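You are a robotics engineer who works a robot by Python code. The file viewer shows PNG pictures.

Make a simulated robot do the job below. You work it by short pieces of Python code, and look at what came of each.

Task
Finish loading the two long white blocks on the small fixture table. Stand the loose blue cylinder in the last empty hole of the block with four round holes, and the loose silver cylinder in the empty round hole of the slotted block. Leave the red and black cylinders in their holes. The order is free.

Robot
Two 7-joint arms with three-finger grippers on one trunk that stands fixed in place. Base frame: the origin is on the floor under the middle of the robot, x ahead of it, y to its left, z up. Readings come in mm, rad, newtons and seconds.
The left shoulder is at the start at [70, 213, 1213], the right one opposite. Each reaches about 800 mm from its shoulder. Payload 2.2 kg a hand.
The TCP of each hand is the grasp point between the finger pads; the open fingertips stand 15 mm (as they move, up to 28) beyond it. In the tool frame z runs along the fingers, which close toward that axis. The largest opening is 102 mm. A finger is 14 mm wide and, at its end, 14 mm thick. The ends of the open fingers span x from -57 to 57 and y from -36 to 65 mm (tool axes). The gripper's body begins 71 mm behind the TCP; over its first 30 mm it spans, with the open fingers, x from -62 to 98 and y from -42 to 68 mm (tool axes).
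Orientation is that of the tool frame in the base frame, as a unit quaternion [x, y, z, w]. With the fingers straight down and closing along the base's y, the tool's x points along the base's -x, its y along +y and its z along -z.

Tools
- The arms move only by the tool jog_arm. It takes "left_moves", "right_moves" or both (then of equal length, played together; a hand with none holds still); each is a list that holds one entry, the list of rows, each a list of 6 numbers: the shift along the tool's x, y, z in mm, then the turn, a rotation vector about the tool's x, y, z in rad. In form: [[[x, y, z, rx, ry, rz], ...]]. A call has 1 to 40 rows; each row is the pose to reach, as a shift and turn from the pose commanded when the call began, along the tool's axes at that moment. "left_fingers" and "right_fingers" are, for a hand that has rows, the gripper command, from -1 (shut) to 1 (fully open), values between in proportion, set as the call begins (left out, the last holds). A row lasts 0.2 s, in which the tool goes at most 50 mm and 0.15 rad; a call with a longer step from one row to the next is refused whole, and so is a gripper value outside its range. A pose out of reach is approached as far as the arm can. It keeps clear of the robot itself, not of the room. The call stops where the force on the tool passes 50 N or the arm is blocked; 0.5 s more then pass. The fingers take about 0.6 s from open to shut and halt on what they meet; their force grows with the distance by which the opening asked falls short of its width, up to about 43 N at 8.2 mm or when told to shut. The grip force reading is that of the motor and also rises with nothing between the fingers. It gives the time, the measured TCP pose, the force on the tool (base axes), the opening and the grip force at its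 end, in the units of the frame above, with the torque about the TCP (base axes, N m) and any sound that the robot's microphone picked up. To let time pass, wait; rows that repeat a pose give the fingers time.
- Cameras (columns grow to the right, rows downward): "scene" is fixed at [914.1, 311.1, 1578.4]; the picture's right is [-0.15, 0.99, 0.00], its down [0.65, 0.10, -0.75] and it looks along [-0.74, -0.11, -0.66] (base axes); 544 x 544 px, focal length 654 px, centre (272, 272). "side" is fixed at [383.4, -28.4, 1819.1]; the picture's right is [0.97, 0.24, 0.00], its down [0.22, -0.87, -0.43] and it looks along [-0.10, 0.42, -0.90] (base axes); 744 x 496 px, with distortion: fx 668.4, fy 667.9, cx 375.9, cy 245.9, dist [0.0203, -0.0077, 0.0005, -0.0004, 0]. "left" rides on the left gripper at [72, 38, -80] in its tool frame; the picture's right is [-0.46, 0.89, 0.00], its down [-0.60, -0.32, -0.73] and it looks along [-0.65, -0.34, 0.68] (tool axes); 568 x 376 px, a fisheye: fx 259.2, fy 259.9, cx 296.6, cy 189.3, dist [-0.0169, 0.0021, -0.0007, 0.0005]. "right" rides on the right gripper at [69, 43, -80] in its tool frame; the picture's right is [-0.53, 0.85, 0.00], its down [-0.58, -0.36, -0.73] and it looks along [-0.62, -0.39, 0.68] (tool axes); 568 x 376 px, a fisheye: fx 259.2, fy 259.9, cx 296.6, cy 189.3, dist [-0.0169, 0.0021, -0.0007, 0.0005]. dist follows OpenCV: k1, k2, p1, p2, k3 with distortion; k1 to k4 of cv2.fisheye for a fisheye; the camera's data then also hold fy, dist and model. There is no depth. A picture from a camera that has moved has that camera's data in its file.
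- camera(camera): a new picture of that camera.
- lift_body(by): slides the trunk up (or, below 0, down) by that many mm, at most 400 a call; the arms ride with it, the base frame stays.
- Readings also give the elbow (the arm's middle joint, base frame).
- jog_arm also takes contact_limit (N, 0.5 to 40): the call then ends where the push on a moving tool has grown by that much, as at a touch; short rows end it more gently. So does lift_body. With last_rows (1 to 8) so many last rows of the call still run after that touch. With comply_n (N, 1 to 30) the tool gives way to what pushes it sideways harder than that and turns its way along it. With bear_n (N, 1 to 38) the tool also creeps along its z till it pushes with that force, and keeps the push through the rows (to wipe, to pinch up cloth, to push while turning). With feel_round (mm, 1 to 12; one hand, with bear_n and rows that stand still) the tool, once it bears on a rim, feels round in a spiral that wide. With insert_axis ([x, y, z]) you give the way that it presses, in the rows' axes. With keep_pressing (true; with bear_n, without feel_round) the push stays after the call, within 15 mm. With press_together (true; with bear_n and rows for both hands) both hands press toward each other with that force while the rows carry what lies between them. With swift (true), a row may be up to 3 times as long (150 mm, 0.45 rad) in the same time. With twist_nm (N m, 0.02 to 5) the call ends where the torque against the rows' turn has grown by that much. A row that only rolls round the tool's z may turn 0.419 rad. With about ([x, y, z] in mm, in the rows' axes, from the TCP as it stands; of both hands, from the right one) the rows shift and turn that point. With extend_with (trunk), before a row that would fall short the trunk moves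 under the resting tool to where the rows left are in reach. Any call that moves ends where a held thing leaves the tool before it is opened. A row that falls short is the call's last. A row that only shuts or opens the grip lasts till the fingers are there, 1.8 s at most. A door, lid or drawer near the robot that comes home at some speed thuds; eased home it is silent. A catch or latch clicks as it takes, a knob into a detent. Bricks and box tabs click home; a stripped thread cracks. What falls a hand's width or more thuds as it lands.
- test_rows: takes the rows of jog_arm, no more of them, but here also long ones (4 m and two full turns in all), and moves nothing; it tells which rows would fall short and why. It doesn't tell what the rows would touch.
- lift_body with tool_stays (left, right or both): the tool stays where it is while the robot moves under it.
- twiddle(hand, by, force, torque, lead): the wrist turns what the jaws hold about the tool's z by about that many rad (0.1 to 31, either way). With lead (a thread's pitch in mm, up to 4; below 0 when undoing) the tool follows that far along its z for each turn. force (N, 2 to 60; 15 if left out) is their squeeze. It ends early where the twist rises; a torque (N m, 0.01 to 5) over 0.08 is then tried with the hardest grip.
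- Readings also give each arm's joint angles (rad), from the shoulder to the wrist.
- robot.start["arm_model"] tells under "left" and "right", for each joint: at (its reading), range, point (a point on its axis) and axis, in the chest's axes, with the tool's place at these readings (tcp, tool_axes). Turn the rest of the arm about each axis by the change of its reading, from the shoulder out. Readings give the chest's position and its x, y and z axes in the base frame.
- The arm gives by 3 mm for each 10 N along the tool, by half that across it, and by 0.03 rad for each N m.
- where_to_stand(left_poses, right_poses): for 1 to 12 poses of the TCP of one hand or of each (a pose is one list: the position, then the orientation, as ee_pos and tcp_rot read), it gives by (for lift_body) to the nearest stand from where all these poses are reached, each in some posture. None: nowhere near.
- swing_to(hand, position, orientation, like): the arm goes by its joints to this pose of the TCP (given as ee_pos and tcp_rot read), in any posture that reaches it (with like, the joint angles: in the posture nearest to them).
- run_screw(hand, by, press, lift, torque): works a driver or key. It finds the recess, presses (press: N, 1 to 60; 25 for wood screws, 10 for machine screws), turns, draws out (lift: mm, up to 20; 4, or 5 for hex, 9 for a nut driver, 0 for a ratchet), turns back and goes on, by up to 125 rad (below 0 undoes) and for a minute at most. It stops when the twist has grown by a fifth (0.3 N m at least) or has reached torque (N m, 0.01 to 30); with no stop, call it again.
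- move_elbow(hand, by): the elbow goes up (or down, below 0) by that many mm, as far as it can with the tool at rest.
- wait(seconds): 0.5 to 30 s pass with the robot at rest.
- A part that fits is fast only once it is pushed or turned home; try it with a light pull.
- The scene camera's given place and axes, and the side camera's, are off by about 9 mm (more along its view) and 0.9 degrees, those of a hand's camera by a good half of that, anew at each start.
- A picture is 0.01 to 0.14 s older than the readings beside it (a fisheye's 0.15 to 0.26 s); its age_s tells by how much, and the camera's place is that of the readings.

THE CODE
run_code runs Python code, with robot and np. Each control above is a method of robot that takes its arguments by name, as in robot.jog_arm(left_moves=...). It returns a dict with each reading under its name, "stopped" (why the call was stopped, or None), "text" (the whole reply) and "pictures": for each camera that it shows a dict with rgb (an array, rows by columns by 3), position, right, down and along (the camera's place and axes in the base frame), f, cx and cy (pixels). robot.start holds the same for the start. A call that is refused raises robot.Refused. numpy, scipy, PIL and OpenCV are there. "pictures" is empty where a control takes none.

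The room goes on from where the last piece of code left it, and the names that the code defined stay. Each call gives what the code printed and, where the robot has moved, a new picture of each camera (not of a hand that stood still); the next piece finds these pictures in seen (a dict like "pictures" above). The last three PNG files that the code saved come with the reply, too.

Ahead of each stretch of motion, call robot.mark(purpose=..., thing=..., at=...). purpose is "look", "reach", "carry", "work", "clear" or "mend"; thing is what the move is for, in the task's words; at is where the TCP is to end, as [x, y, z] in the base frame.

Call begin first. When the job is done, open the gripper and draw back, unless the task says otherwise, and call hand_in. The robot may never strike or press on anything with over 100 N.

Request:
begin()

```text
The code runs in /workdir/runs/start0.
time_s: 0.0
left_ee_pos: [312.9, 354.6, 1185.1]
left_tcp_rot: [0.0, 1.0, -0.001, 0.001]
left_ft_force: [0.0, -0.5, 0.1]
left_moment: [0.01, -0.01, -0.01]
left_finger_gap: 99.7
left_grip_force: 0.0
left_joint angles: [0.218, 2.016, 0.199, 2.108, 2.169, -1.688, 0.569]
left_elbow: [69.8, 482.6, 1350.2]
right_ee_pos: [412.7, 7.5, 1177.6]
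right_tcp_rot: [0.0, 1.0, 0.001, 0.0]
right_ft_force: [0.2, 0.2, -0.3]
right_moment: [-0.03, 0.01, -0.03]
right_finger_gap: 99.6
right_grip_force: 0.1
right_joint angles: [1.869, 0.223, -1.342, 1.6, -1.26, 1.847, -1.688]
right_elbow: [353.9, -250.0, 1304.9]
trunk travel left (down, up): [-750.0, 190.0]
chest position: [0.5, 1.1, 1211.6]
chest axes: [[1.0, 0.0, 0.0], [0.0, 1.0, 0.0], [0.0, 0.0, 1.0]]
at 0 s; pictures: scene, right, left, side
```

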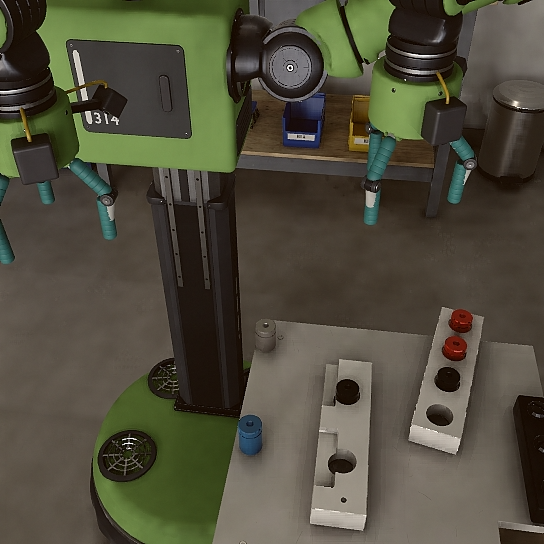

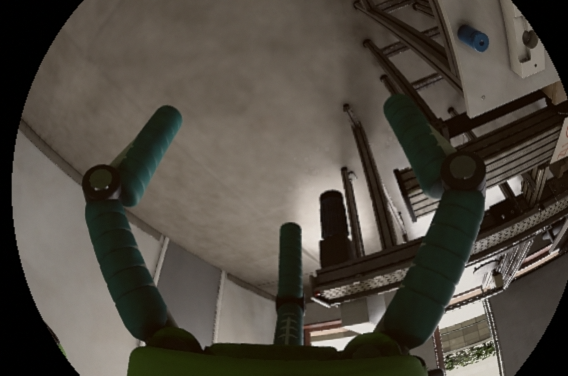

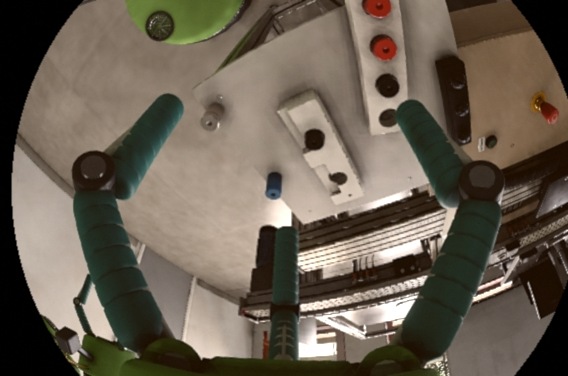

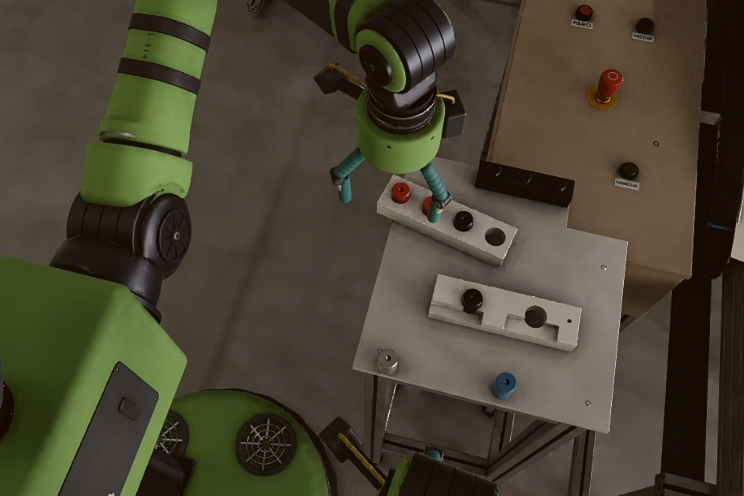

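```python
import numpy as np, cv2
from PIL import Image
S=robot.start
print(S.keys())
for k,v in S['pictures'].items():
    print(k,{a:(b if a!='rgb' else b.shape) for a,b in v.items()})
print(S['arm_model'])
def crop(img,x0,y0,x1,y1,s,name):
    im=Image.fromarray(img).crop((x0,y0,x1,y1)).resize(((x1-x0)*s,(y1-y0)*s),Image.BICUBIC)
    im.save(name)
P=S['pictures']
crop(P['scene']['rgb'],210,290,544,544,4,'a.png')
crop(P['side']['rgb'],340,150,640,440,4,'b.png')
crop(P['left']['rgb'],180,0,480,230,4,'c.png')
```

```text
dict_keys(['stopped', 'text', 'time_s', 'left_ee_pos', 'left_tcp_rot', 'left_ft_force', 'left_moment', 'left_finger_gap', 'left_grip_force', 'left_joint angles', 'left_elbow', 'right_ee_pos', 'right_tcp_rot', 'right_ft_force', 'right_moment', 'right_finger_gap', 'right_grip_force', 'right_joint angles', 'right_elbow', 'trunk travel left (down, up)', 'chest position', 'chest axes', 'pictures', 'arm_model'])
scene {'position': array([ 914.1,  311.1, 1578.4]), 'right': array([-0.1461,  0.9893,  0.    ]), 'down': array([ 0.6518,  0.0962, -0.7523]), 'along': array([-0.7442, -0.1099, -0.6588]), 'f': 654.1, 'cx': 272.0, 'cy': 272.0, 'age_s': 0.111, 'rgb': (544, 544, 3)}
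right {'position': array([ 344.6,   49.8, 1256.3]), 'right': array([ 0.5342,  0.8453, -0.0014]), 'down': array([ 0.5776, -0.3639,  0.7307]), 'along': array([ 0.6172, -0.3911, -0.6828]), 'f': 259.2, 'cx': 296.6, 'cy': 189.3, 'fy': 259.9, 'dist': array([-0.0169,  0.0021, -0.0007,  0.0005]), 'model': 'fisheye', 'age_s': 0.178, 'rgb': (376, 568, 3)}
left {'position': array([ 241. ,  390.6, 1266.7]), 'right': array([ 4.648e-01,  8.855e-01, -3.000e-04]), 'down': array([ 0.6041, -0.3169,  0.7312]), 'along': array([ 0.6474, -0.3399, -0.6821]), 'f': 259.2, 'cx': 296.6, 'cy': 189.3, 'fy': 259.9, 'dist': array([-0.0169,  0.0021, -0.0007,  0.0005]), 'model': 'fisheye', 'age_s': 0.171, 'rgb': (376, 568, 3)}
side {'position': array([ 383.4,  -28.4, 1819.1]), 'right': array([0.9707, 0.2403, 0.    ]), 'down': array([ 0.2166, -0.8749, -0.4332]), 'along': array([-0.1041,  0.4205, -0.9013]), 'f': 668.4, 'cx': 375.9, 'cy': 245.9, 'fy': 667.9, 'dist': array([ 0.0203, -0.0077,  0.0005, -0.0004,  0.    ]), 'model': 'radial', 'age_s': 0.064, 'rgb': (496, 744, 3)}
{'left': {'at': [0.21764, 2.01533, 0.19932, 2.10749, 2.16892, -1.68704, 0.56968], 'range': [[-1.15192, 2.96706], [-0.40143, 2.56563], [-2.56563, 2.56563], [0.03491, 2.51327], [-2.86234, 2.86234], [-2.00713, 2.00713], [-3.00197, 3.00197]], 'point': [[70.0, 146.2, 0.0], [70.0, 213.3, 0.0], [61.6, 295.0, 38.0], [68.4, 483.1, 137.7], [154.1, 456.5, 164.2], [312.5, 355.3, 186.4], [312.6, 355.2, 131.4]], 'axis': [[0.0, -1.0, 0.0], [0.9764, 0.0, 0.2159], [0.0928, -0.9028, -0.4198], [0.3845, 0.4215, -0.8213], [-0.8368, 0.5348, -0.1172], [-0.5387, -0.8425, 0.001], [-0.0005, 0.0016, 1.0]], 'slides': [False, False, False, False, False, False, False], 'tcp': [312.7, 354.9, -27.1], 'tool_axes': [[-1.0, -0.0008, -0.0005], [-0.0008, 1.0, -0.0016], [0.0005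, -0.0016, -1.0]]}, 'right': {'at': [1.8689, 0.22393, -1.34181, 1.60082, -1.25943, 1.84656, -1.68721], 'range': [[-1.15192, 2.96706], [-0.40143, 2.56563], [-2.56563, 2.56563], [0.03491, 2.51327], [-2.86234, 2.86234], [-2.00713, 2.00713], [-3.00197, 3.00197]], 'point': [[70.0, -146.2, 0.0], [70.0, -213.3, 0.0], [154.3, -233.4, 25.9], [355.1, -253.0, 94.4], [392.0, -173.4, 127.1], [413.2, 7.6, 178.5], [413.2, 7.6, 123.5]], 'axis': [[0.0, -1.0, 0.0], [0.2937, 0.0, -0.9559], [0.932, -0.222, 0.2864], [-0.3342, -0.2213, 0.9161], [0.112, 0.9558, 0.2717], [-0.9932, 0.1163, 0.0002], [-0.0003, -0.0006, -1.0]], 'slides': [False, False, False, False, False, False, False], 'tcp': [413.1, 7.5, -35.0], 'tool_axes': [[-1.0, 0.0001, 0.0003], [0.0001, 1.0, -0.0006], [-0.0003, -0.0006, -1.0]]}}
at 0 s; pictures: a.png, b.png, c.png
```

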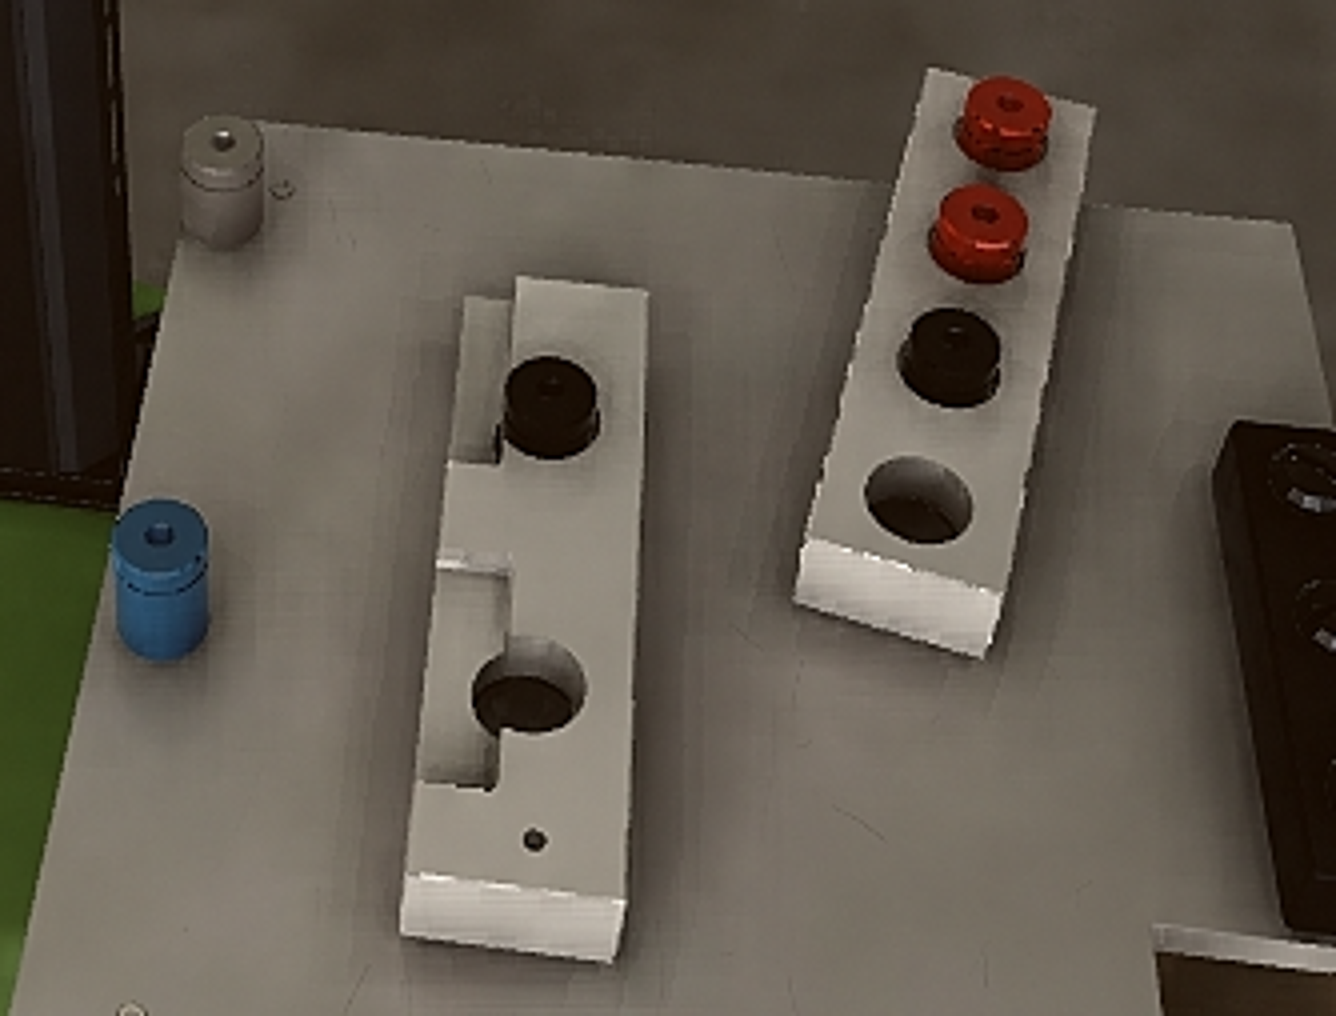

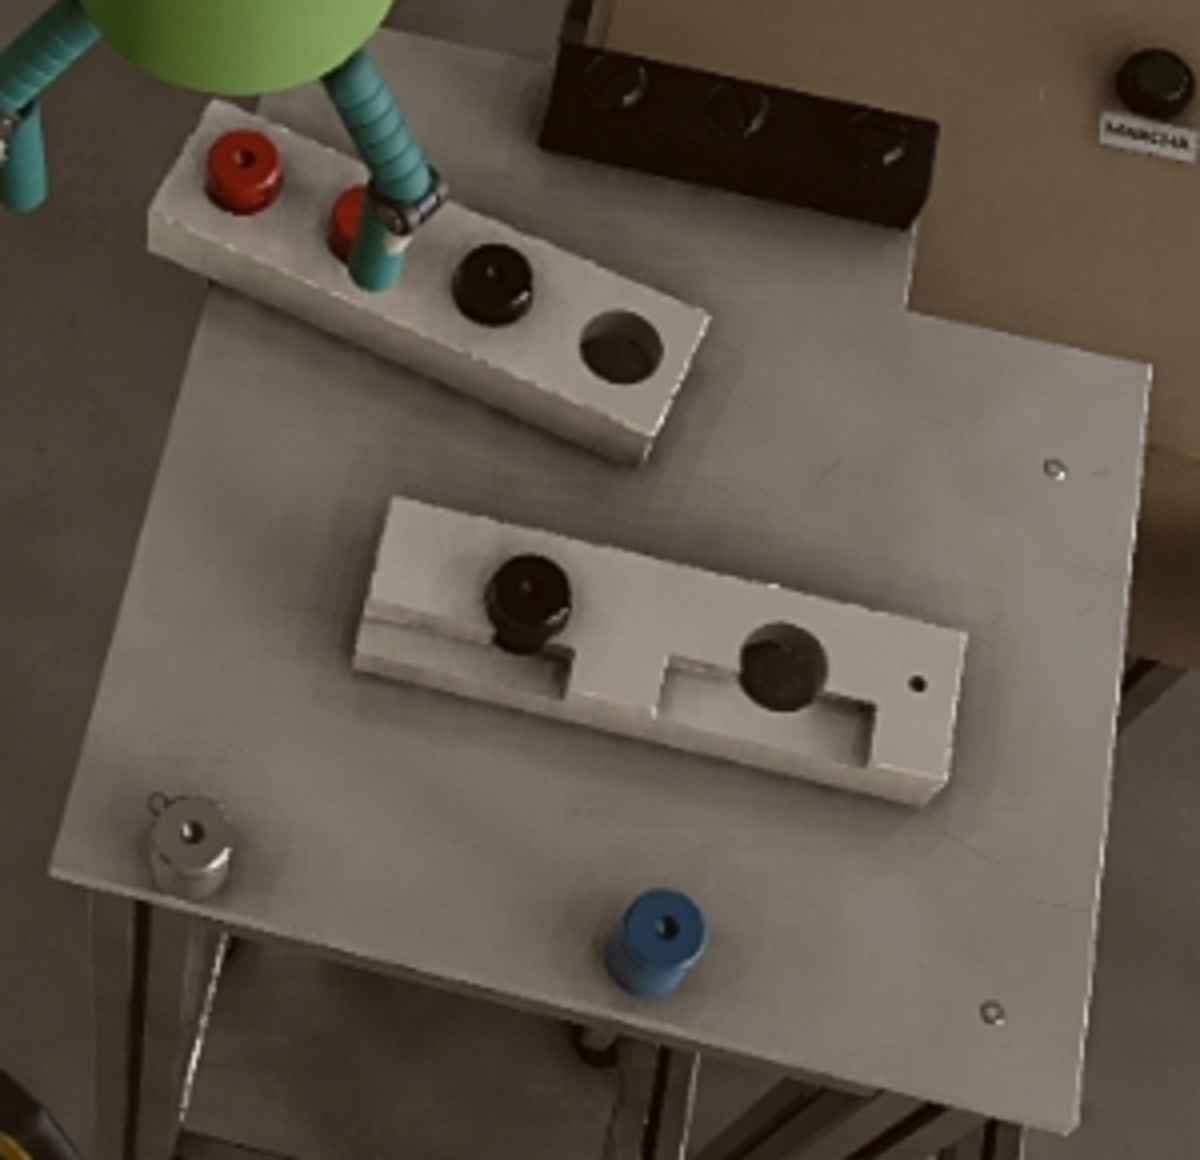

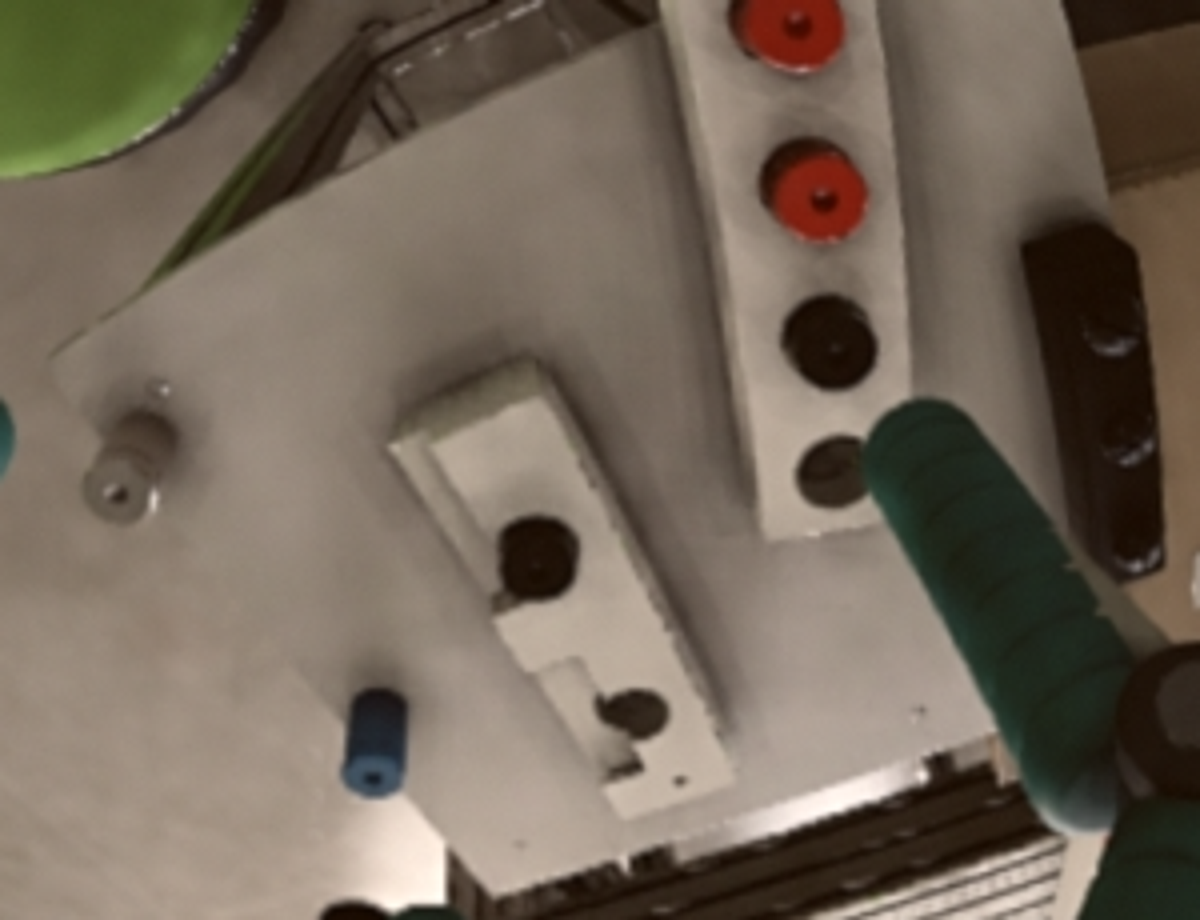

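```python
from scipy.spatial.transform import Rotation as R
from scipy.optimize import least_squares
def camR(c): return np.array([c['right'],c['down'],c['along']],float)
def proj(c,X,dr=None,dt=None):
    X=np.atleast_2d(np.array(X,float))
    Rm=camR(c); p=np.array(c['position'],float)
    if dr is not None:
        Rm=R.from_rotvec(dr).as_matrix()@Rm
        p=p+camR(c).T@dt
    Y=(X-p)@Rm.T
    m=c.get('model'); fx=c['f']; fy=c.get('fy',fx)
    if m=='fisheye':
        r=np.hypot(Y[:,0],Y[:,1]); th=np.arctan2(r,Y[:,2]); k=c['dist']
        td=th*(1+k[0]*th**2+k[1]*th**4+k[2]*th**6+k[3]*th**8)
        x=Y[:,0]/r*td; y=Y[:,1]/r*td
    else:
        x=Y[:,0]/Y[:,2]; y=Y[:,1]/Y[:,2]
        if m=='radial':
            k1,k2,p1,p2,k3=c['dist']; r2=x*x+y*y; g=1+k1*r2+k2*r2**2+k3*r2**3
            x,y=x*g+2*p1*x*y+p2*(r2+2*x*x), y*g+p1*(r2+2*y*y)+2*p2*x*y
    return np.stack([fx*x+c['cx'],fy*y+c['cy']],1)
def cv(d,x0,y0,s): return {k:(x0+v[0]/s,y0+v[1]/s) for k,v in d.items()}
o_scene=cv(dict(sil=(223,141),blu=(160,535),h4=(918,500),hs=(529,684),sm=(534,840),r1=(1009,103),r2=(985,213),b4=(955,333),bs=(551,385),
  A1=(929,68),A2=(1096,107),A3=(1001,592),A4=(806,541),B1=(517,277),B2=(648,291),B3=(625,901),B4=(406,873),s1=(282,188),s2=(130,1012),A4b=(795,600),B4b=(401,932),T3=(1155,927)),210,290,4)
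o_side=cv(dict(sil=(191,831),blu=(666,928),h4=(622,346),hs=(784,666),sm=(918,683),r1=(243,158),b4=(493,275),bs=(529,588),
  A1=(150,207),A2=(213,100),A3=(710,316),A4=(648,437),B2=(395,496),B3=(967,633),B4=(948,781),s1=(157,802),s2=(992,1012),s3=(1055,469),T1=(50,873),A4b=(640,465),B4b=(925,805),T3=(907,309)),340,150,4)
o_left=cv(dict(sil=(116,492),blu=(373,777),r1=(797,24),r2=(823,199),b4=(835,346),bs=(539,565),sm=(680,780),s1=(161,388),s2=(519,845),s3=(919,712),T1=(50,355),A4=(765,541),B2=(543,394),B1=(432,443),B3=(733,783),B4=(621,820)),180,0,4)
views=[('scene',P['scene'],o_scene),('side',P['side'],o_side),('left',P['left'],o_left)]
def BA(views,sig=0.5,verbose=True):
    names=sorted({k for v in views for k in v[2] if sum(k in w[2] for w in views)>=2})
    cams=sorted({v[0] for v in views})
    x0=np.concatenate([np.zeros(6*len(cams))]+[[400,400,880.]]*len(names))
    def res(x):
        out=[]
        for i,cn in enumerate(cams):
            s=1 if cn in('scene','side') else 0.55
            out+=list(x[6*i:6*i+3]/(np.radians(0.55)*s))+list(x[6*i+3:6*i+6]/(np.array([4.5,4.5,7])*s))
        for cn,c,o in views:
            i=cams.index(cn)
            ks=[k for k in o if k in names]
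            X=np.array([x[6*len(cams)+3*names.index(k):][:3] for k in ks])
            out+=list(((proj(c,X,x[6*i:6*i+3],x[6*i+3:6*i+6])-np.array([o[k] for k in ks]))/sig).ravel())
        return np.array(out)
    r=least_squares(res,x0,x_scale='jac',loss='soft_l1',f_scale=2)
    x=r.x
    cov=np.linalg.inv(r.jac.T@r.jac); sd=np.sqrt(np.diag(cov))
    pts={k:x[6*len(cams)+3*j:][:3] for j,k in enumerate(names)}
    cc={cn:(x[6*i:6*i+3],x[6*i+3:6*i+6]) for i,cn in enumerate(cams)}
    if verbose:
        for cn in cams: print(cn,np.degrees(cc[cn][0]).round(2),cc[cn][1].round(1))
        for j,k in enumerate(names):
            e=[np.round(np.linalg.norm(proj(c,pts[k],*cc[cn])[0]-o[k]),1) for cn,c,o in views if k in o]
            print(k,pts[k].round(1),sd[6*len(cams)+3*j:][:3].round(1),[float(a) for a in e])
    return pts,cc
pts,cc=BA(views)
crop(P['right']['rgb'],420,0,568,130,7,'a.png')
crop(P['scene']['rgb'],220,300,310,470,7,'b.png')
```

```text
left [-0.13 -0.01  0.25] [2.2 0.  1.1]
scene [-0.22  0.15 -0.16] [-4.6 -0.9  6.7]
side [-0.1  -0.2   0.91] [-2.6 -0.5 -4.8]
A1 [271.3 433.5 981.5] [3.3 3.2 4.6] [0.4, 0.4]
A2 [281.9 484.9 980.9] [3.4 3.4 4.7] [0.2, 0.3]
A3 [474.  442.1 982.3] [3.5 3.2 4.3] [0.1, 0.1]
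A4 [462.8 391.2 980.1] [3.5 3.  4.1] [0.3, 1.2, 0.7]
A4b [463.1 392.2 952.9] [3.5 3.1 4.5] [0.3, 0.4]
B1 [380.3 307.  981.1] [3.2 3.  4.1] [0.2, 0.2]
B2 [380.5 345.7 981.4] [3.2 3.  4.1] [0.1, 0.3, 0.2]
B3 [576.8 345.9 982.2] [3.8 3.1 4.1] [0.5, 0.0, 1.3]
B4 [577.  293.  981.9] [3.8 3.1 4. ] [0.3, 0.1, 0.4]
B4b [577.3 293.2 953.8] [3.9 3.2 4.3] [0.1, 0.1]
T1 [298.3 198.  944.2] [3.3 3.3 4.4] [0.0, 0.0]
T3 [547.2 480.9 951.2] [3.9 3.4 4.6] [0.1, 0.1]
b4 [395.2 432.5 993.6] [3.3 3.1 4.1] [0.3, 0.8, 0.4]
blu [494.9 218.3 991.8] [3.5 3.1 3.9] [0.1, 0.0, 0.1]
bs [430.6 319.3 993.5] [3.3 2.9 3.9] [0.4, 0.4, 0.5]
h4 [446.2 422.  981.8] [3.4 3.1 4.3] [0.2, 0.3]
hs [519.4 319.3 980.9] [3.6 3.  4.1] [0.2, 0.3]
r1 [300.  453.8 996.4] [3.2 3.2 4.4] [0.0, 0.2, 0.1]
r2 [348.7 443.2 996.4] [3.2 3.1 4.2] [0.2, 0.1]
s1 [328.1 228.7 953.1] [3.3 3.2 4.3] [0.1, 0.6, 0.8]
s2 [607.  229.7 952.6] [4.  3.3 4.2] [0.3, 0.3, 0.5]
s3 [607.1 431.1 950.9] [4.2 3.4 4.6] [0.4, 0.6]
sil [342.3 211.5 987.3] [3.2 3.1 4. ] [0.3, 0.2, 0.6]
sm [563.6 323.8 982. ] [3.8 3.1 4. ] [0.2, 0.3, 0.2]
at 0 s; pictures: a.png, b.png
```

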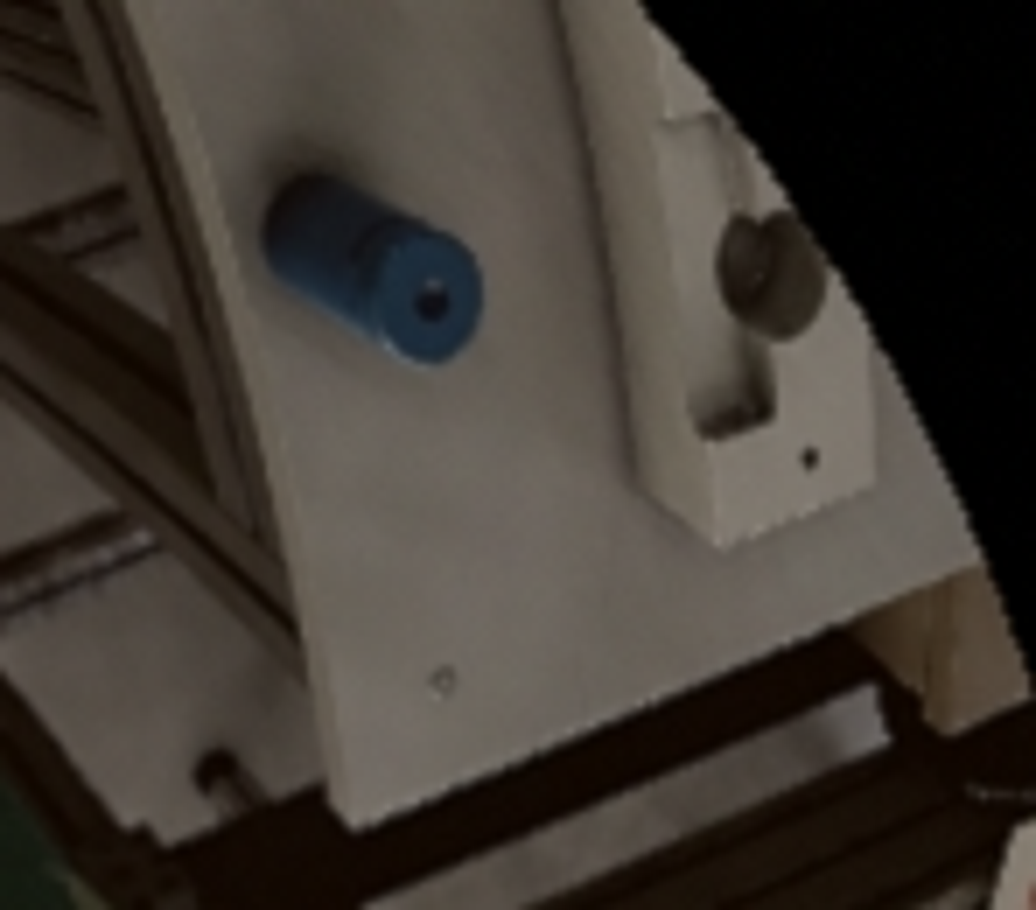

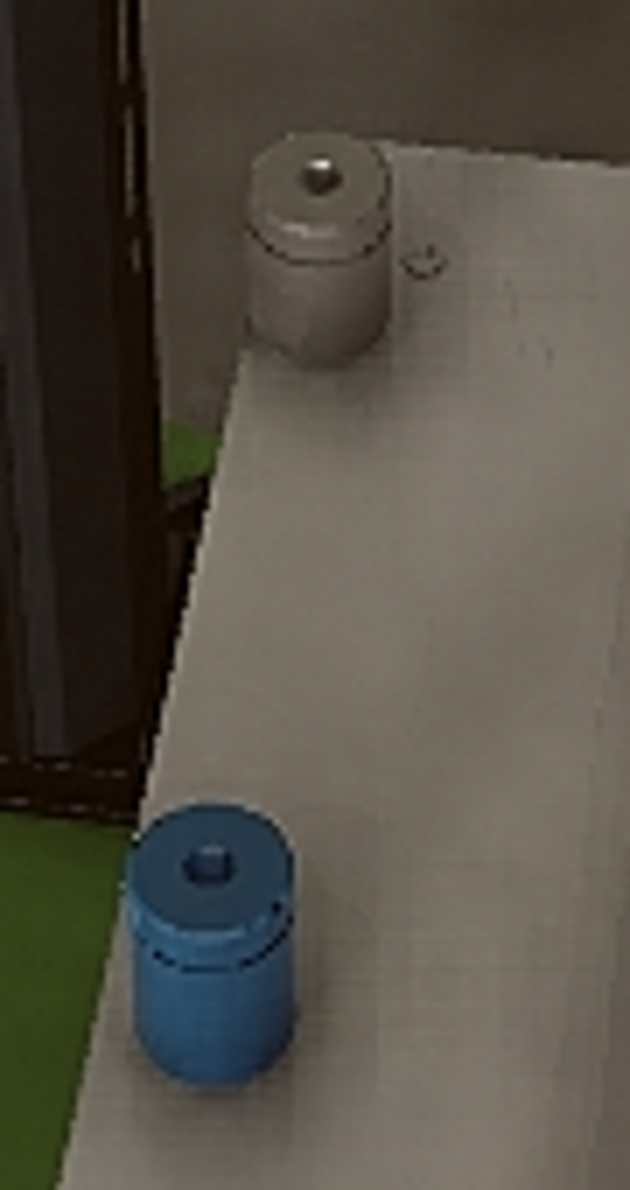

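```python
o_right=cv(dict(blu=(431,299),sm=(810,457),s2=(443,681),B4=(722,548),B3=(874,484),B4b=(640,487)),420,0,7)
views0=views+[('right',P['right'],o_right)]
pts,cc=BA(views0)
def toolT(r,h='left'):
    return np.array(r[h+'_ee_pos'],float),R.from_quat(r[h+'_tcp_rot']).as_matrix()
def enh(img,x0,y0,x1,y1,s,g=0.6,marks=None):
    a=img[y0:y1,x0:x1].astype(float)/255
    a=(a/ max(a.max(),1e-3))**g
    a=cv2.resize((a*255).astype(np.uint8),None,fx=s,fy=s,interpolation=cv2.INTER_CUBIC)
    if marks is not None:
        for u,v in marks:
            cv2.circle(a,(int(round((u-x0)*s-.5)),int(round((v-y0)*s-.5))),1,(255,255,0),-1)
    return a
p,Rm=toolT(S)
tips=np.array([[58*np.cos(a),58*np.sin(a),8] for a in np.radians([90,210,330])])
W=tips@Rm.T+p
Image.fromarray(enh(P['left']['rgb'],50,60,520,376,3,0.6,proj(P['left'],W,*cc['left']))).save('a.png')
p2,R2=toolT(S,'right'); W2=tips@R2.T+p2
Image.fromarray(enh(P['scene']['rgb'],0,100,500,290,3,0.6,proj(P['scene'],np.vstack([W,W2]),*cc['scene']))).save('b.png')
a=np.hstack([enh(P['scene']['rgb'],320,440,365,485,12),enh(P['scene']['rgb'],417,393,462,438,12)])
b=np.hstack([enh(P['side']['rgb'],513,294,558,339,12),enh(P['side']['rgb'],473,214,518,259,12)])
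Image.fromarray(np.vstack([a,b])).save('c.png')
```

```text
left [-0.28  0.13  0.26] [ 0.8 -1.3  1. ]
right [ 0.11 -0.18 -0.12] [ 1.8  1.1 -1. ]
scene [-0.28  0.14 -0.3 ] [-6.  -0.   6.2]
side [-0.06 -0.09  0.74] [-3.2  0.3 -6.6]
A1 [269.1 432.7 978.8] [2.8 2.9 4. ] [0.4, 0.5]
A2 [279.8 484.4 978. ] [2.8 3.1 4.1] [0.2, 0.3]
A3 [472.7 441.1 979.2] [2.8 2.9 3.7] [0.1, 0.1]
A4 [461.4 389.9 977.2] [2.8 2.7 3.5] [0.4, 1.3, 0.7]
A4b [461.5 390.9 949.7] [2.8 2.7 3.9] [0.3, 0.4]
B1 [378.4 305.5 978.4] [2.6 2.4 3.6] [0.2, 0.2]
B2 [378.7 344.3 978.6] [2.5 2.5 3.6] [0.1, 0.3, 0.2]
B3 [575.7 344.3 979.1] [3.1 2.6 3.4] [0.6, 0.1, 1.3, 0.1]
B4 [575.9 291.2 979. ] [3.1 2.5 3.4] [0.3, 0.2, 0.4, 0.3]
B4b [575.8 291.2 950. ] [3.1 2.6 3.7] [0.1, 0.3, 0.2]
T1 [295.7 196.2 941.8] [2.6 2.5 3.9] [0.0, 0.0]
T3 [546.1 480.  947.6] [3.1 3.2 3.9] [0.0, 0.0]
b4 [393.6 431.5 990.8] [2.6 2.8 3.5] [0.3, 0.8, 0.4]
blu [493.2 216.2 989.1] [2.7 2.4 3.4] [0.1, 0.0, 0.1, 0.0]
bs [428.9 317.8 990.8] [2.6 2.4 3.4] [0.4, 0.4, 0.5]
h4 [444.7 420.9 978.8] [2.7 2.8 3.7] [0.2, 0.3]
hs [518.  317.7 977.9] [2.9 2.5 3.5] [0.2, 0.3]
r1 [298.1 453.2 993.7] [2.6 2.9 3.8] [0.1, 0.2, 0.1]
r2 [346.9 442.4 993.7] [2.6 2.8 3.6] [0.2, 0.1]
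s1 [325.7 226.9 950.5] [2.6 2.4 3.8] [0.1, 0.6, 0.7]
s2 [605.7 227.3 949. ] [3.2 2.5 3.7] [0.4, 0.5, 0.5, 0.3]
s3 [606.2 429.6 947.4] [3.4 3.1 4. ] [0.4, 0.6]
sil [340.  209.6 984.9] [2.5 2.4 3.5] [0.3, 0.2, 0.6]
sm [562.5 322.1 979. ] [3.  2.6 3.4] [0.2, 0.4, 0.2, 0.1]
at 0 s; pictures: a.png, b.png, c.png
```

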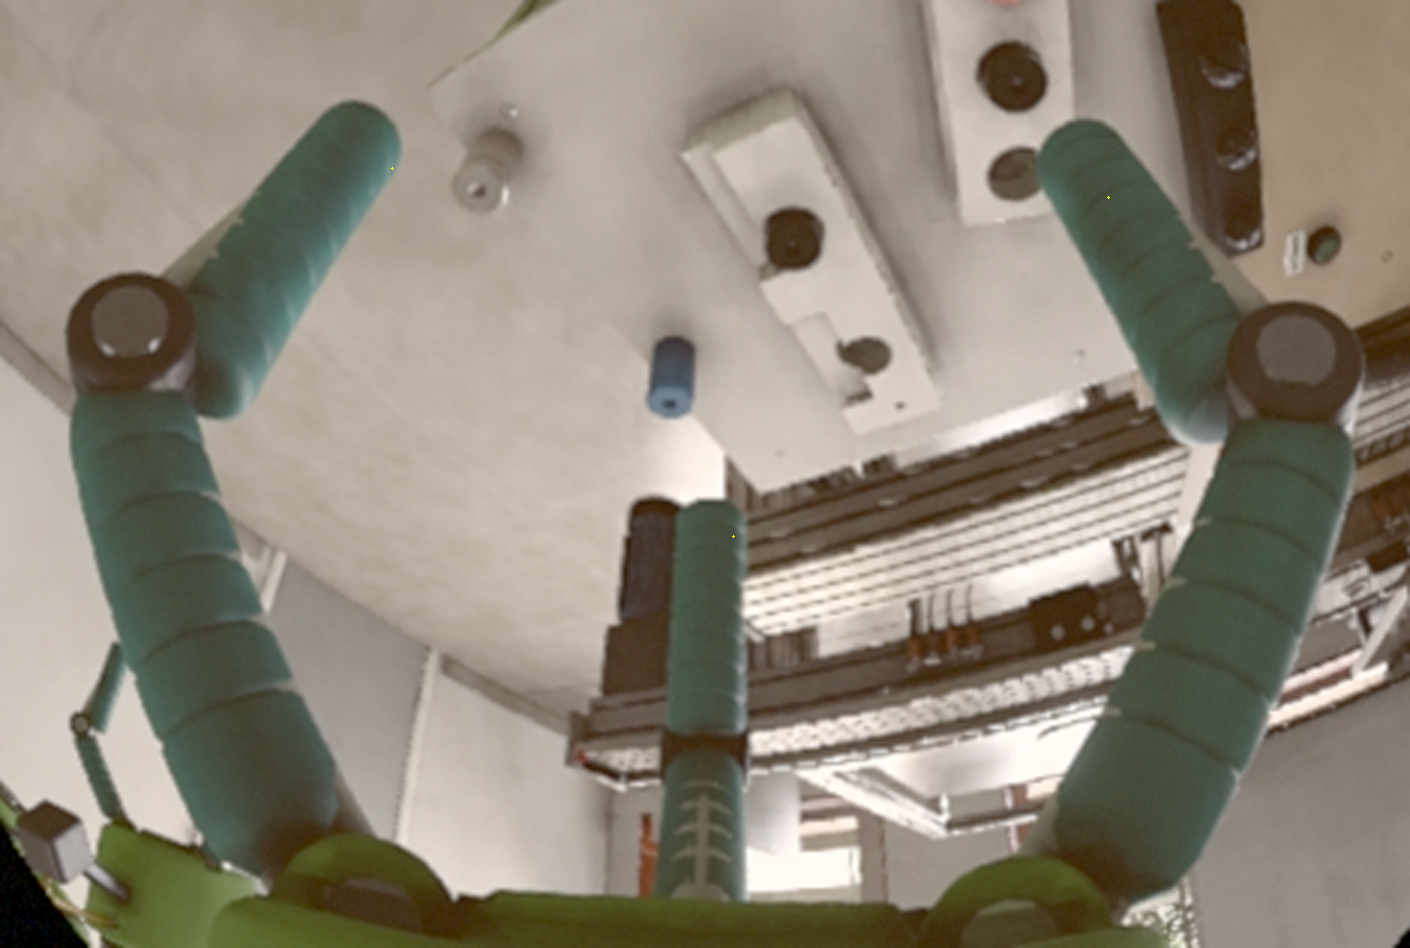

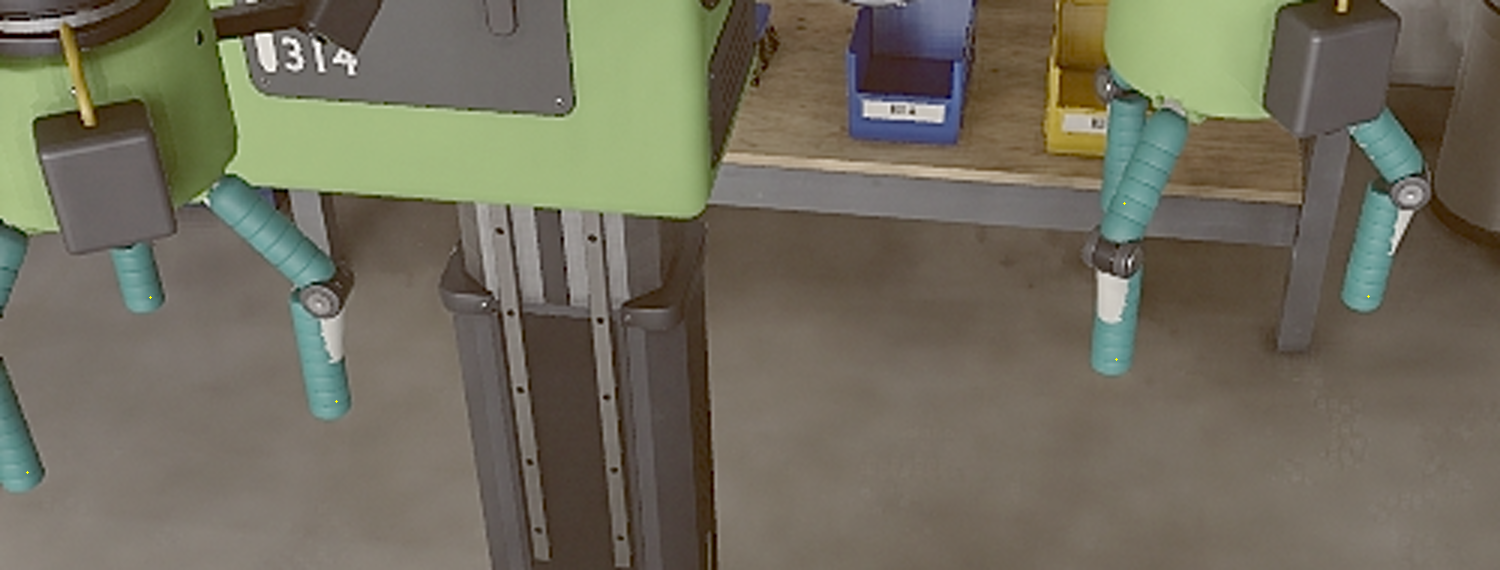

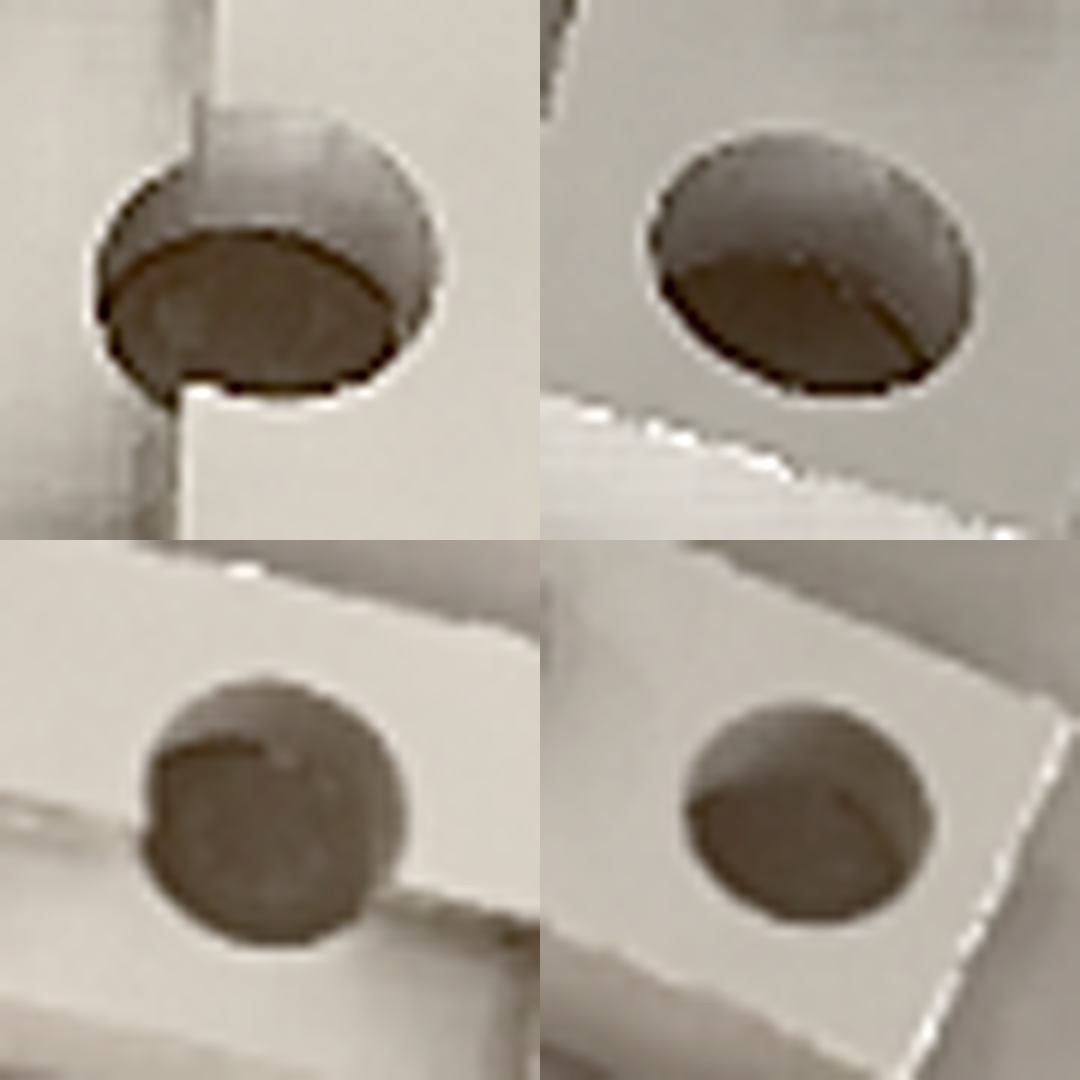

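```python
def tipsW(r,h,zt=8.5):
    p,Rm=toolT(r,h); rad=r[h+'_finger_gap']/2+7
    return {n:p+Rm@np.array([rad*np.cos(np.radians(n)),rad*np.sin(np.radians(n)),zt]) for n in (90,210,330)}
TL=tipsW(S,'left'); TR=tipsW(S,'right')
known0=[('left',P['left'],TL[330],(50+360/3,60+143/3),1.2),('left',P['left'],TL[90],(50+1081/3,60+162/3),1.2),('left',P['left'],TL[210],(50+711/3,60+531/3),1.),
 ('scene',P['scene'],TL[90],(1363/3,100+291/3),.8),('scene',P['scene'],TL[210],(1111/3,100+356/3),.8),('scene',P['scene'],TR[90],(330/3,100+398/3),1),('scene',P['scene'],TR[210],(22/3,100+469/3),1),('scene',P['scene'],TR[330],(143/3,100+293/3),1),
 ('side',P['side'],TL[330],(340+22/4,150+187/4),.8),('side',P['side'],TL[210],(340+373/4,150+268/4),.8),
 ('right',P['right'],TR[330],(168.5,118.5),1.5),('right',P['right'],TR[210],(290.5,233),1.5),('right',P['right'],TR[90],(398,109),1.5)]
def BA(views,known=[],sig=0.5,verbose=True,show=None):
    names=sorted({k for v in views for k in v[2] if sum(k in w[2] for w in views)>=2})
    cams=sorted({v[0] for v in views})
    x0=np.concatenate([np.zeros(6*len(cams))]+[pts.get(k,np.array([400,400,950.])) for k in names])
    def res(x):
        out=[]
        for i,cn in enumerate(cams):
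            s=1 if cn in('scene','side') else 0.6
            out+=list(x[6*i:6*i+3]/(np.radians(0.55)*s))+list(x[6*i+3:6*i+6]/(np.array([4.5,4.5,7])*s))
        for cn,c,o in views:
            i=cams.index(cn)
            ks=[k for k in o if k in names]
            X=np.array([x[6*len(cams)+3*names.index(k):][:3] for k in ks])
            out+=list(((proj(c,X,x[6*i:6*i+3],x[6*i+3:6*i+6])-np.array([o[k] for k in ks]))/sig).ravel())
        for cn,c,X,uv,sg in known:
            i=cams.index(cn)
            out+=list((proj(c,X,x[6*i:6*i+3],x[6*i+3:6*i+6])[0]-uv)/sg)
        return np.array(out)
    r=least_squares(res,x0,x_scale='jac',loss='soft_l1',f_scale=2)
    x=r.x
    cov=np.linalg.inv(r.jac.T@r.jac); sd=np.sqrt(np.diag(cov))
    pp={k:x[6*len(cams)+3*j:][:3] for j,k in enumerate(names)}
    cc={cn:(x[6*i:6*i+3],x[6*i+3:6*i+6]) for i,cn in enumerate(cams)}
    if verbose:
        for cn in cams: print(cn,np.degrees(cc[cn][0]).round(2),cc[cn][1].round(1))
        for j,k in enumerate(names):
            if show and k not in show: continue
            e=[np.round(np.linalg.norm(proj(c,pp[k],*cc[cn])[0]-o[k]),1) for cn,c,o in views if k in o]
            print(k,pp[k].round(1),sd[6*len(cams)+3*j:][:3].round(1),[float(a) for a in e])
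        for cn,c,X,uv,sg in known: print(cn,(proj(c,X,*cc[cn])[0]-uv).round(1),end='; ')
        print()
    return pp,cc
pts,cc=BA(views0,known0)
def rows_for(p0,R0,way,R1=None):
    out=[]
    n=len(way)
    rv=np.zeros(3) if R1 is None else R.from_matrix(R0.T@R1).as_rotvec()
    for i,w in enumerate(way):
        out.append([float(a) for a in list(R0.T@(np.array(w)-p0))+list(rv*(i+1)/n)])
    return out
Rd=np.diag([-1.,1,-1])
way=[[341,212,1060],[341,212,995],[341,212,1060],[519,320,1050],[519,320,1005],[519,320,1060],[494,219,1060],[494,219,1000],[494,219,1060],[446,423,1060],[446,423,1005],[446,423,1120]]
print(robot.test_rows(left_moves=[rows_for(p,Rm,way)])['text'])
```

```text
left [-0.32  0.26  0.12] [5.7 1.8 4.9]
right [ 0.08 -0.16 -0.16] [ 6.3  3.2 -1.4]
scene [-0.14 -0.01 -0.28] [-5.6 -0.1  7.8]
side [ 0.06 -0.33  0.61] [-1.4 -3.8 -0.2]
A1 [274.9 434.3 981.9] [1.2 1.1 1.8] [0.4, 0.5]
A2 [285.8 485.4 981.3] [1.2 1.1 1.8] [0.3, 0.3]
A3 [476.6 442.3 982.5] [1.  0.9 1.5] [0.1, 0.2]
A4 [465.2 391.5 980.3] [1.  0.8 1.3] [0.4, 1.2, 0.7]
A4b [465.5 392.6 953.1] [1.  0.9 1.6] [0.2, 0.3]
B1 [383.  308.1 981.3] [0.9 0.7 1.2] [0.3, 0.3]
B2 [383.3 346.6 981.7] [0.8 0.7 1.2] [0.0, 0.2, 0.1]
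B3 [578.4 346.1 982. ] [0.9 0.9 1.3] [0.5, 0.2, 1.5, 0.2]
B4 [578.5 293.5 981.8] [0.9 0.8 1.3] [0.2, 0.2, 0.5, 0.3]
B4b [578.5 293.5 953.1] [1.  0.9 1.4] [0.1, 0.3, 0.3]
T1 [300.6 200.2 944.8] [1.  0.9 1.7] [0.2, 0.2]
T3 [549.6 480.7 951.3] [1.1 1.1 1.8] [0.1, 0.2]
b4 [398.2 432.8 994. ] [0.8 0.8 1.2] [0.4, 0.7, 0.3]
blu [496.3 219.3 991.5] [0.8 0.7 1.1] [0.1, 0.2, 0.1, 0.1]
bs [432.9 320.2 993.7] [0.8 0.7 1.1] [0.5, 0.3, 0.6]
h4 [448.8 422.3 982. ] [1.  0.9 1.5] [0.2, 0.3]
hs [521.2 319.8 980.9] [0.9 0.8 1.5] [0.2, 0.2]
r1 [303.9 454.3 997.1] [0.8 0.9 1.4] [0.1, 0.2, 0.1]
r2 [352.2 443.6 997. ] [0.8 0.8 1.2] [0.2, 0.2]
s1 [330.5 230.4 953.4] [1.  0.7 1.4] [0.3, 0.8, 1.0]
s2 [608.  230.1 951.9] [1.  0.9 1.4] [0.4, 0.6, 0.6, 0.3]
s3 [609.3 430.6 950.3] [1.4 1.3 2.1] [0.3, 0.4]
sil [344.6 213.3 987.5] [0.8 0.7 1.2] [0.3, 0.3, 0.3]
sm [565.2 324.1 981.8] [0.9 0.8 1.3] [0.2, 0.3, 0.0, 0.1]
left [0.6 0.6]; left [-0.   1.5]; left [ 0.2 -3.5]; scene [-1.1  0.5]; scene [ 0.6 -0.6]; scene [-1.5 -0.4]; scene [ 0.  -0.6]; scene [0.1 0.6]; side [ 0.3 -0.5]; side [-0.6 -1.1]; right [-0.7  1.1]; right [ 0.3 -1.7]; right [ 0.7 -0. ]; 
every row is in reach
at 0 s; pictures: scene, side
```

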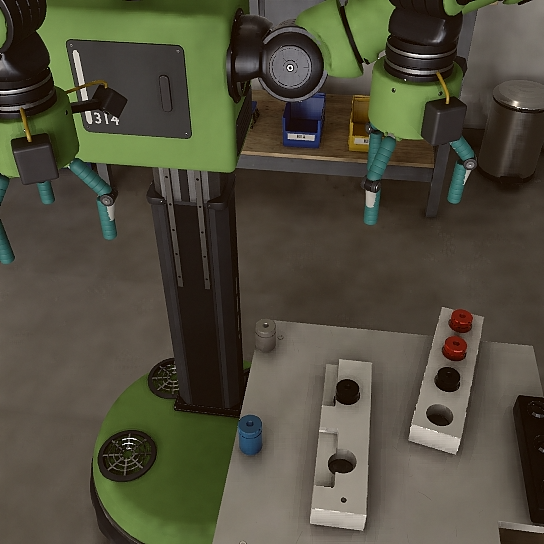

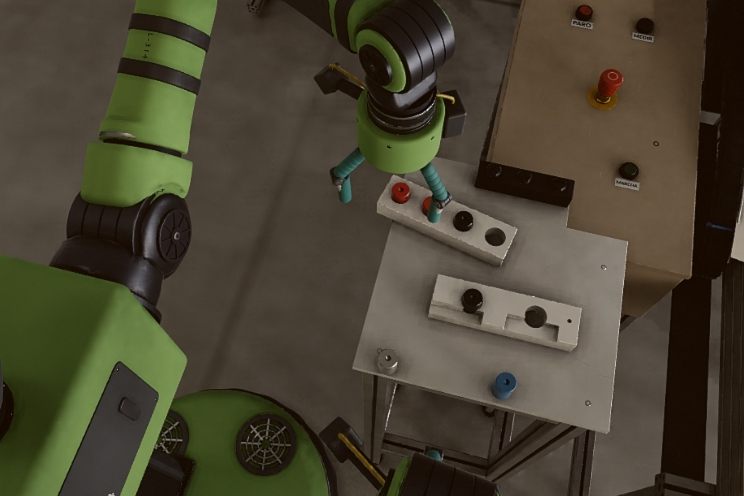

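```python
cmd={'p':np.array(S['left_ee_pos'],float),'R':R.from_quat(S['left_tcp_rot']).as_matrix()}
def bez(ctrl,n=400):
    t=np.linspace(0,1,n)[:,None]; c=[np.tile(np.array(a,float),(n,1)) for a in ctrl]
    while len(c)>1: c=[(1-t)*c[i]+t*c[i+1] for i in range(len(c)-1)]
    return c[0]
def path(ctrl,peak=38,nmin=2):
    B=bez(ctrl); s=np.r_[0,np.cumsum(np.linalg.norm(np.diff(B,axis=0),axis=1))]
    n=max(nmin,int(np.ceil(s[-1]*1.5/peak)))
    u=np.arange(1,n+1)/n; u=u*u*(3-2*u)
    return np.stack([np.interp(u*s[-1],s,B[:,k]) for k in range(3)],1)
def go(ctrl,peak=38,R1=None,hold=0,**kw):
    way=path([cmd['p']]+list(ctrl),peak)
    rows=rows_for(cmd['p'],cmd['R'],way,R1)
    rows+= [rows[-1]]*hold
    r=robot.jog_arm(left_moves=[rows],**kw)
    if r['stopped'] is None:
        cmd['p']=way[-1].copy()
        if R1 is not None: cmd['R']=R1
    else:
        cmd['p']=np.array(r['left_ee_pos'],float)
    print(r['text'])
    return r
robot.mark(purpose='reach',thing='silver cylinder',at=[344.5,213,1002])
r1=go([[335,255,1165],[344.5,213,1110],[344.5,213,1035]],R1=Rd,left_fingers=0.0)
```

```text
time_s: 2.5
left_ee_pos: [344.9, 214.3, 1034.1]
left_tcp_rot: [-0.001, 1.0, -0.001, 0.001]
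left_ft_force: [0.0, 0.6, 0.4]
left_moment: [-0.01, 0.03, 0.0]
left_finger_gap: 49.3
left_grip_force: 0.1
left_joint angles: [-0.595, 2.327, 0.567, 2.356, 1.922, -1.037, 1.119]
left_elbow: [213.2, 420.8, 1377.7]
right_ee_pos: [412.8, 7.7, 1177.5]
right_tcp_rot: [0.0, 1.0, 0.001, 0.0]
right_ft_force: [-0.1, 0.2, 0.2]
right_moment: [0.02, -0.01, 0.01]
right_finger_gap: 99.6
right_grip_force: 0.1
right_joint angles: [1.868, 0.225, -1.342, 1.602, -1.26, 1.845, -1.686]
right_elbow: [353.9, -250.0, 1304.9]
left joints allow a turn about the tool's z of: [4.189, -1.92]
trunk travel left (down, up): [-750.0, 190.0]
chest position: [0.6, 1.4, 1212.1]
chest axes: [[1.0, 0.0, -0.0001], [0.0, 1.0, -0.0003], [0.0001, 0.0003, 1.0]]
at 2 s; pictures: scene, left, side
```

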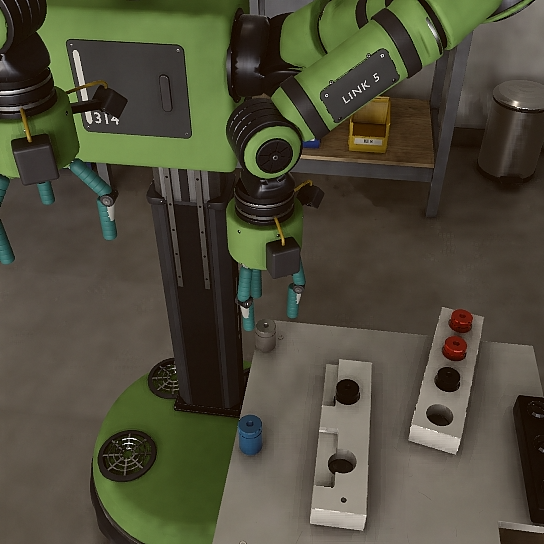

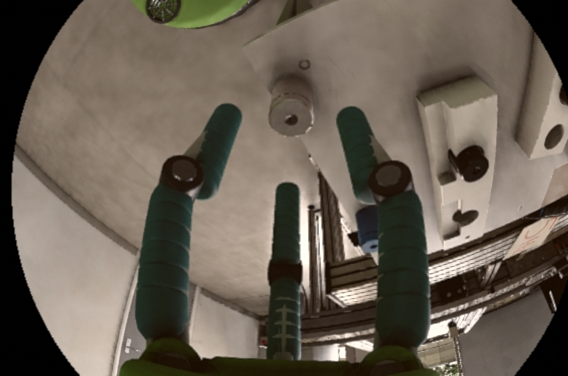

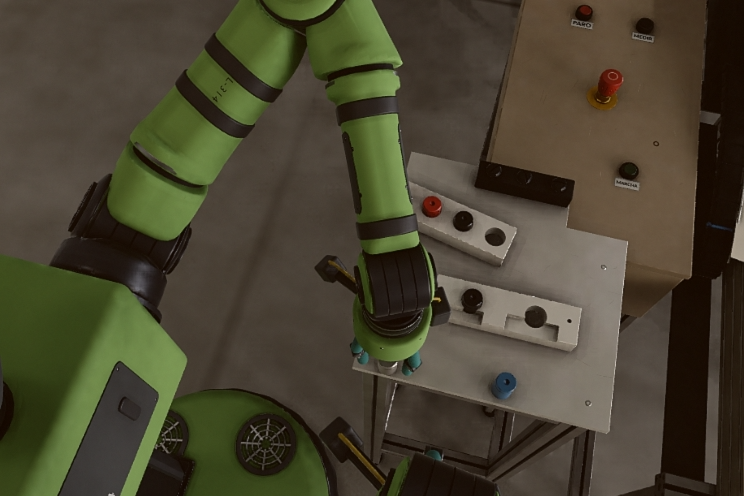

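```python
V1=dict(seen)
c=V1['left']; print({a:b for a,b in c.items() if a!='rgb'})
T=tipsW(r1,'left',zt=20)
mk=list(T.values())+[pts[k] for k in ('sil','s1','T1','B1','B2','B3','B4','sm','bs','hs','h4','A4','blu')]
Image.fromarray(enh(c['rgb'],190,20,400,230,6,0.7,proj(c,np.array(mk),*cc['left']))).save('a.png')
Image.fromarray(enh(c['rgb'],400,60,568,260,6,0.7,proj(c,np.array(mk),*cc['left']))).save('b.png')
c=V1['scene']
Image.fromarray(enh(c['rgb'],220,260,320,360,10,0.7,proj(c,np.array(mk),*cc['scene']))).save('c.png')
```

```text
{'position': array([ 272.8,  250. , 1114.6]), 'right': array([ 4.650e-01,  8.853e-01, -7.000e-04]), 'down': array([ 0.6033, -0.3163,  0.732 ]), 'along': array([ 0.6479, -0.3409, -0.6812]), 'f': 259.2, 'cx': 296.6, 'cy': 189.3, 'fy': 259.9, 'dist': array([-0.0169,  0.0021, -0.0007,  0.0005]), 'model': 'fisheye', 'age_s': 0.181}
at 2 s; pictures: a.png, b.png, c.png
```

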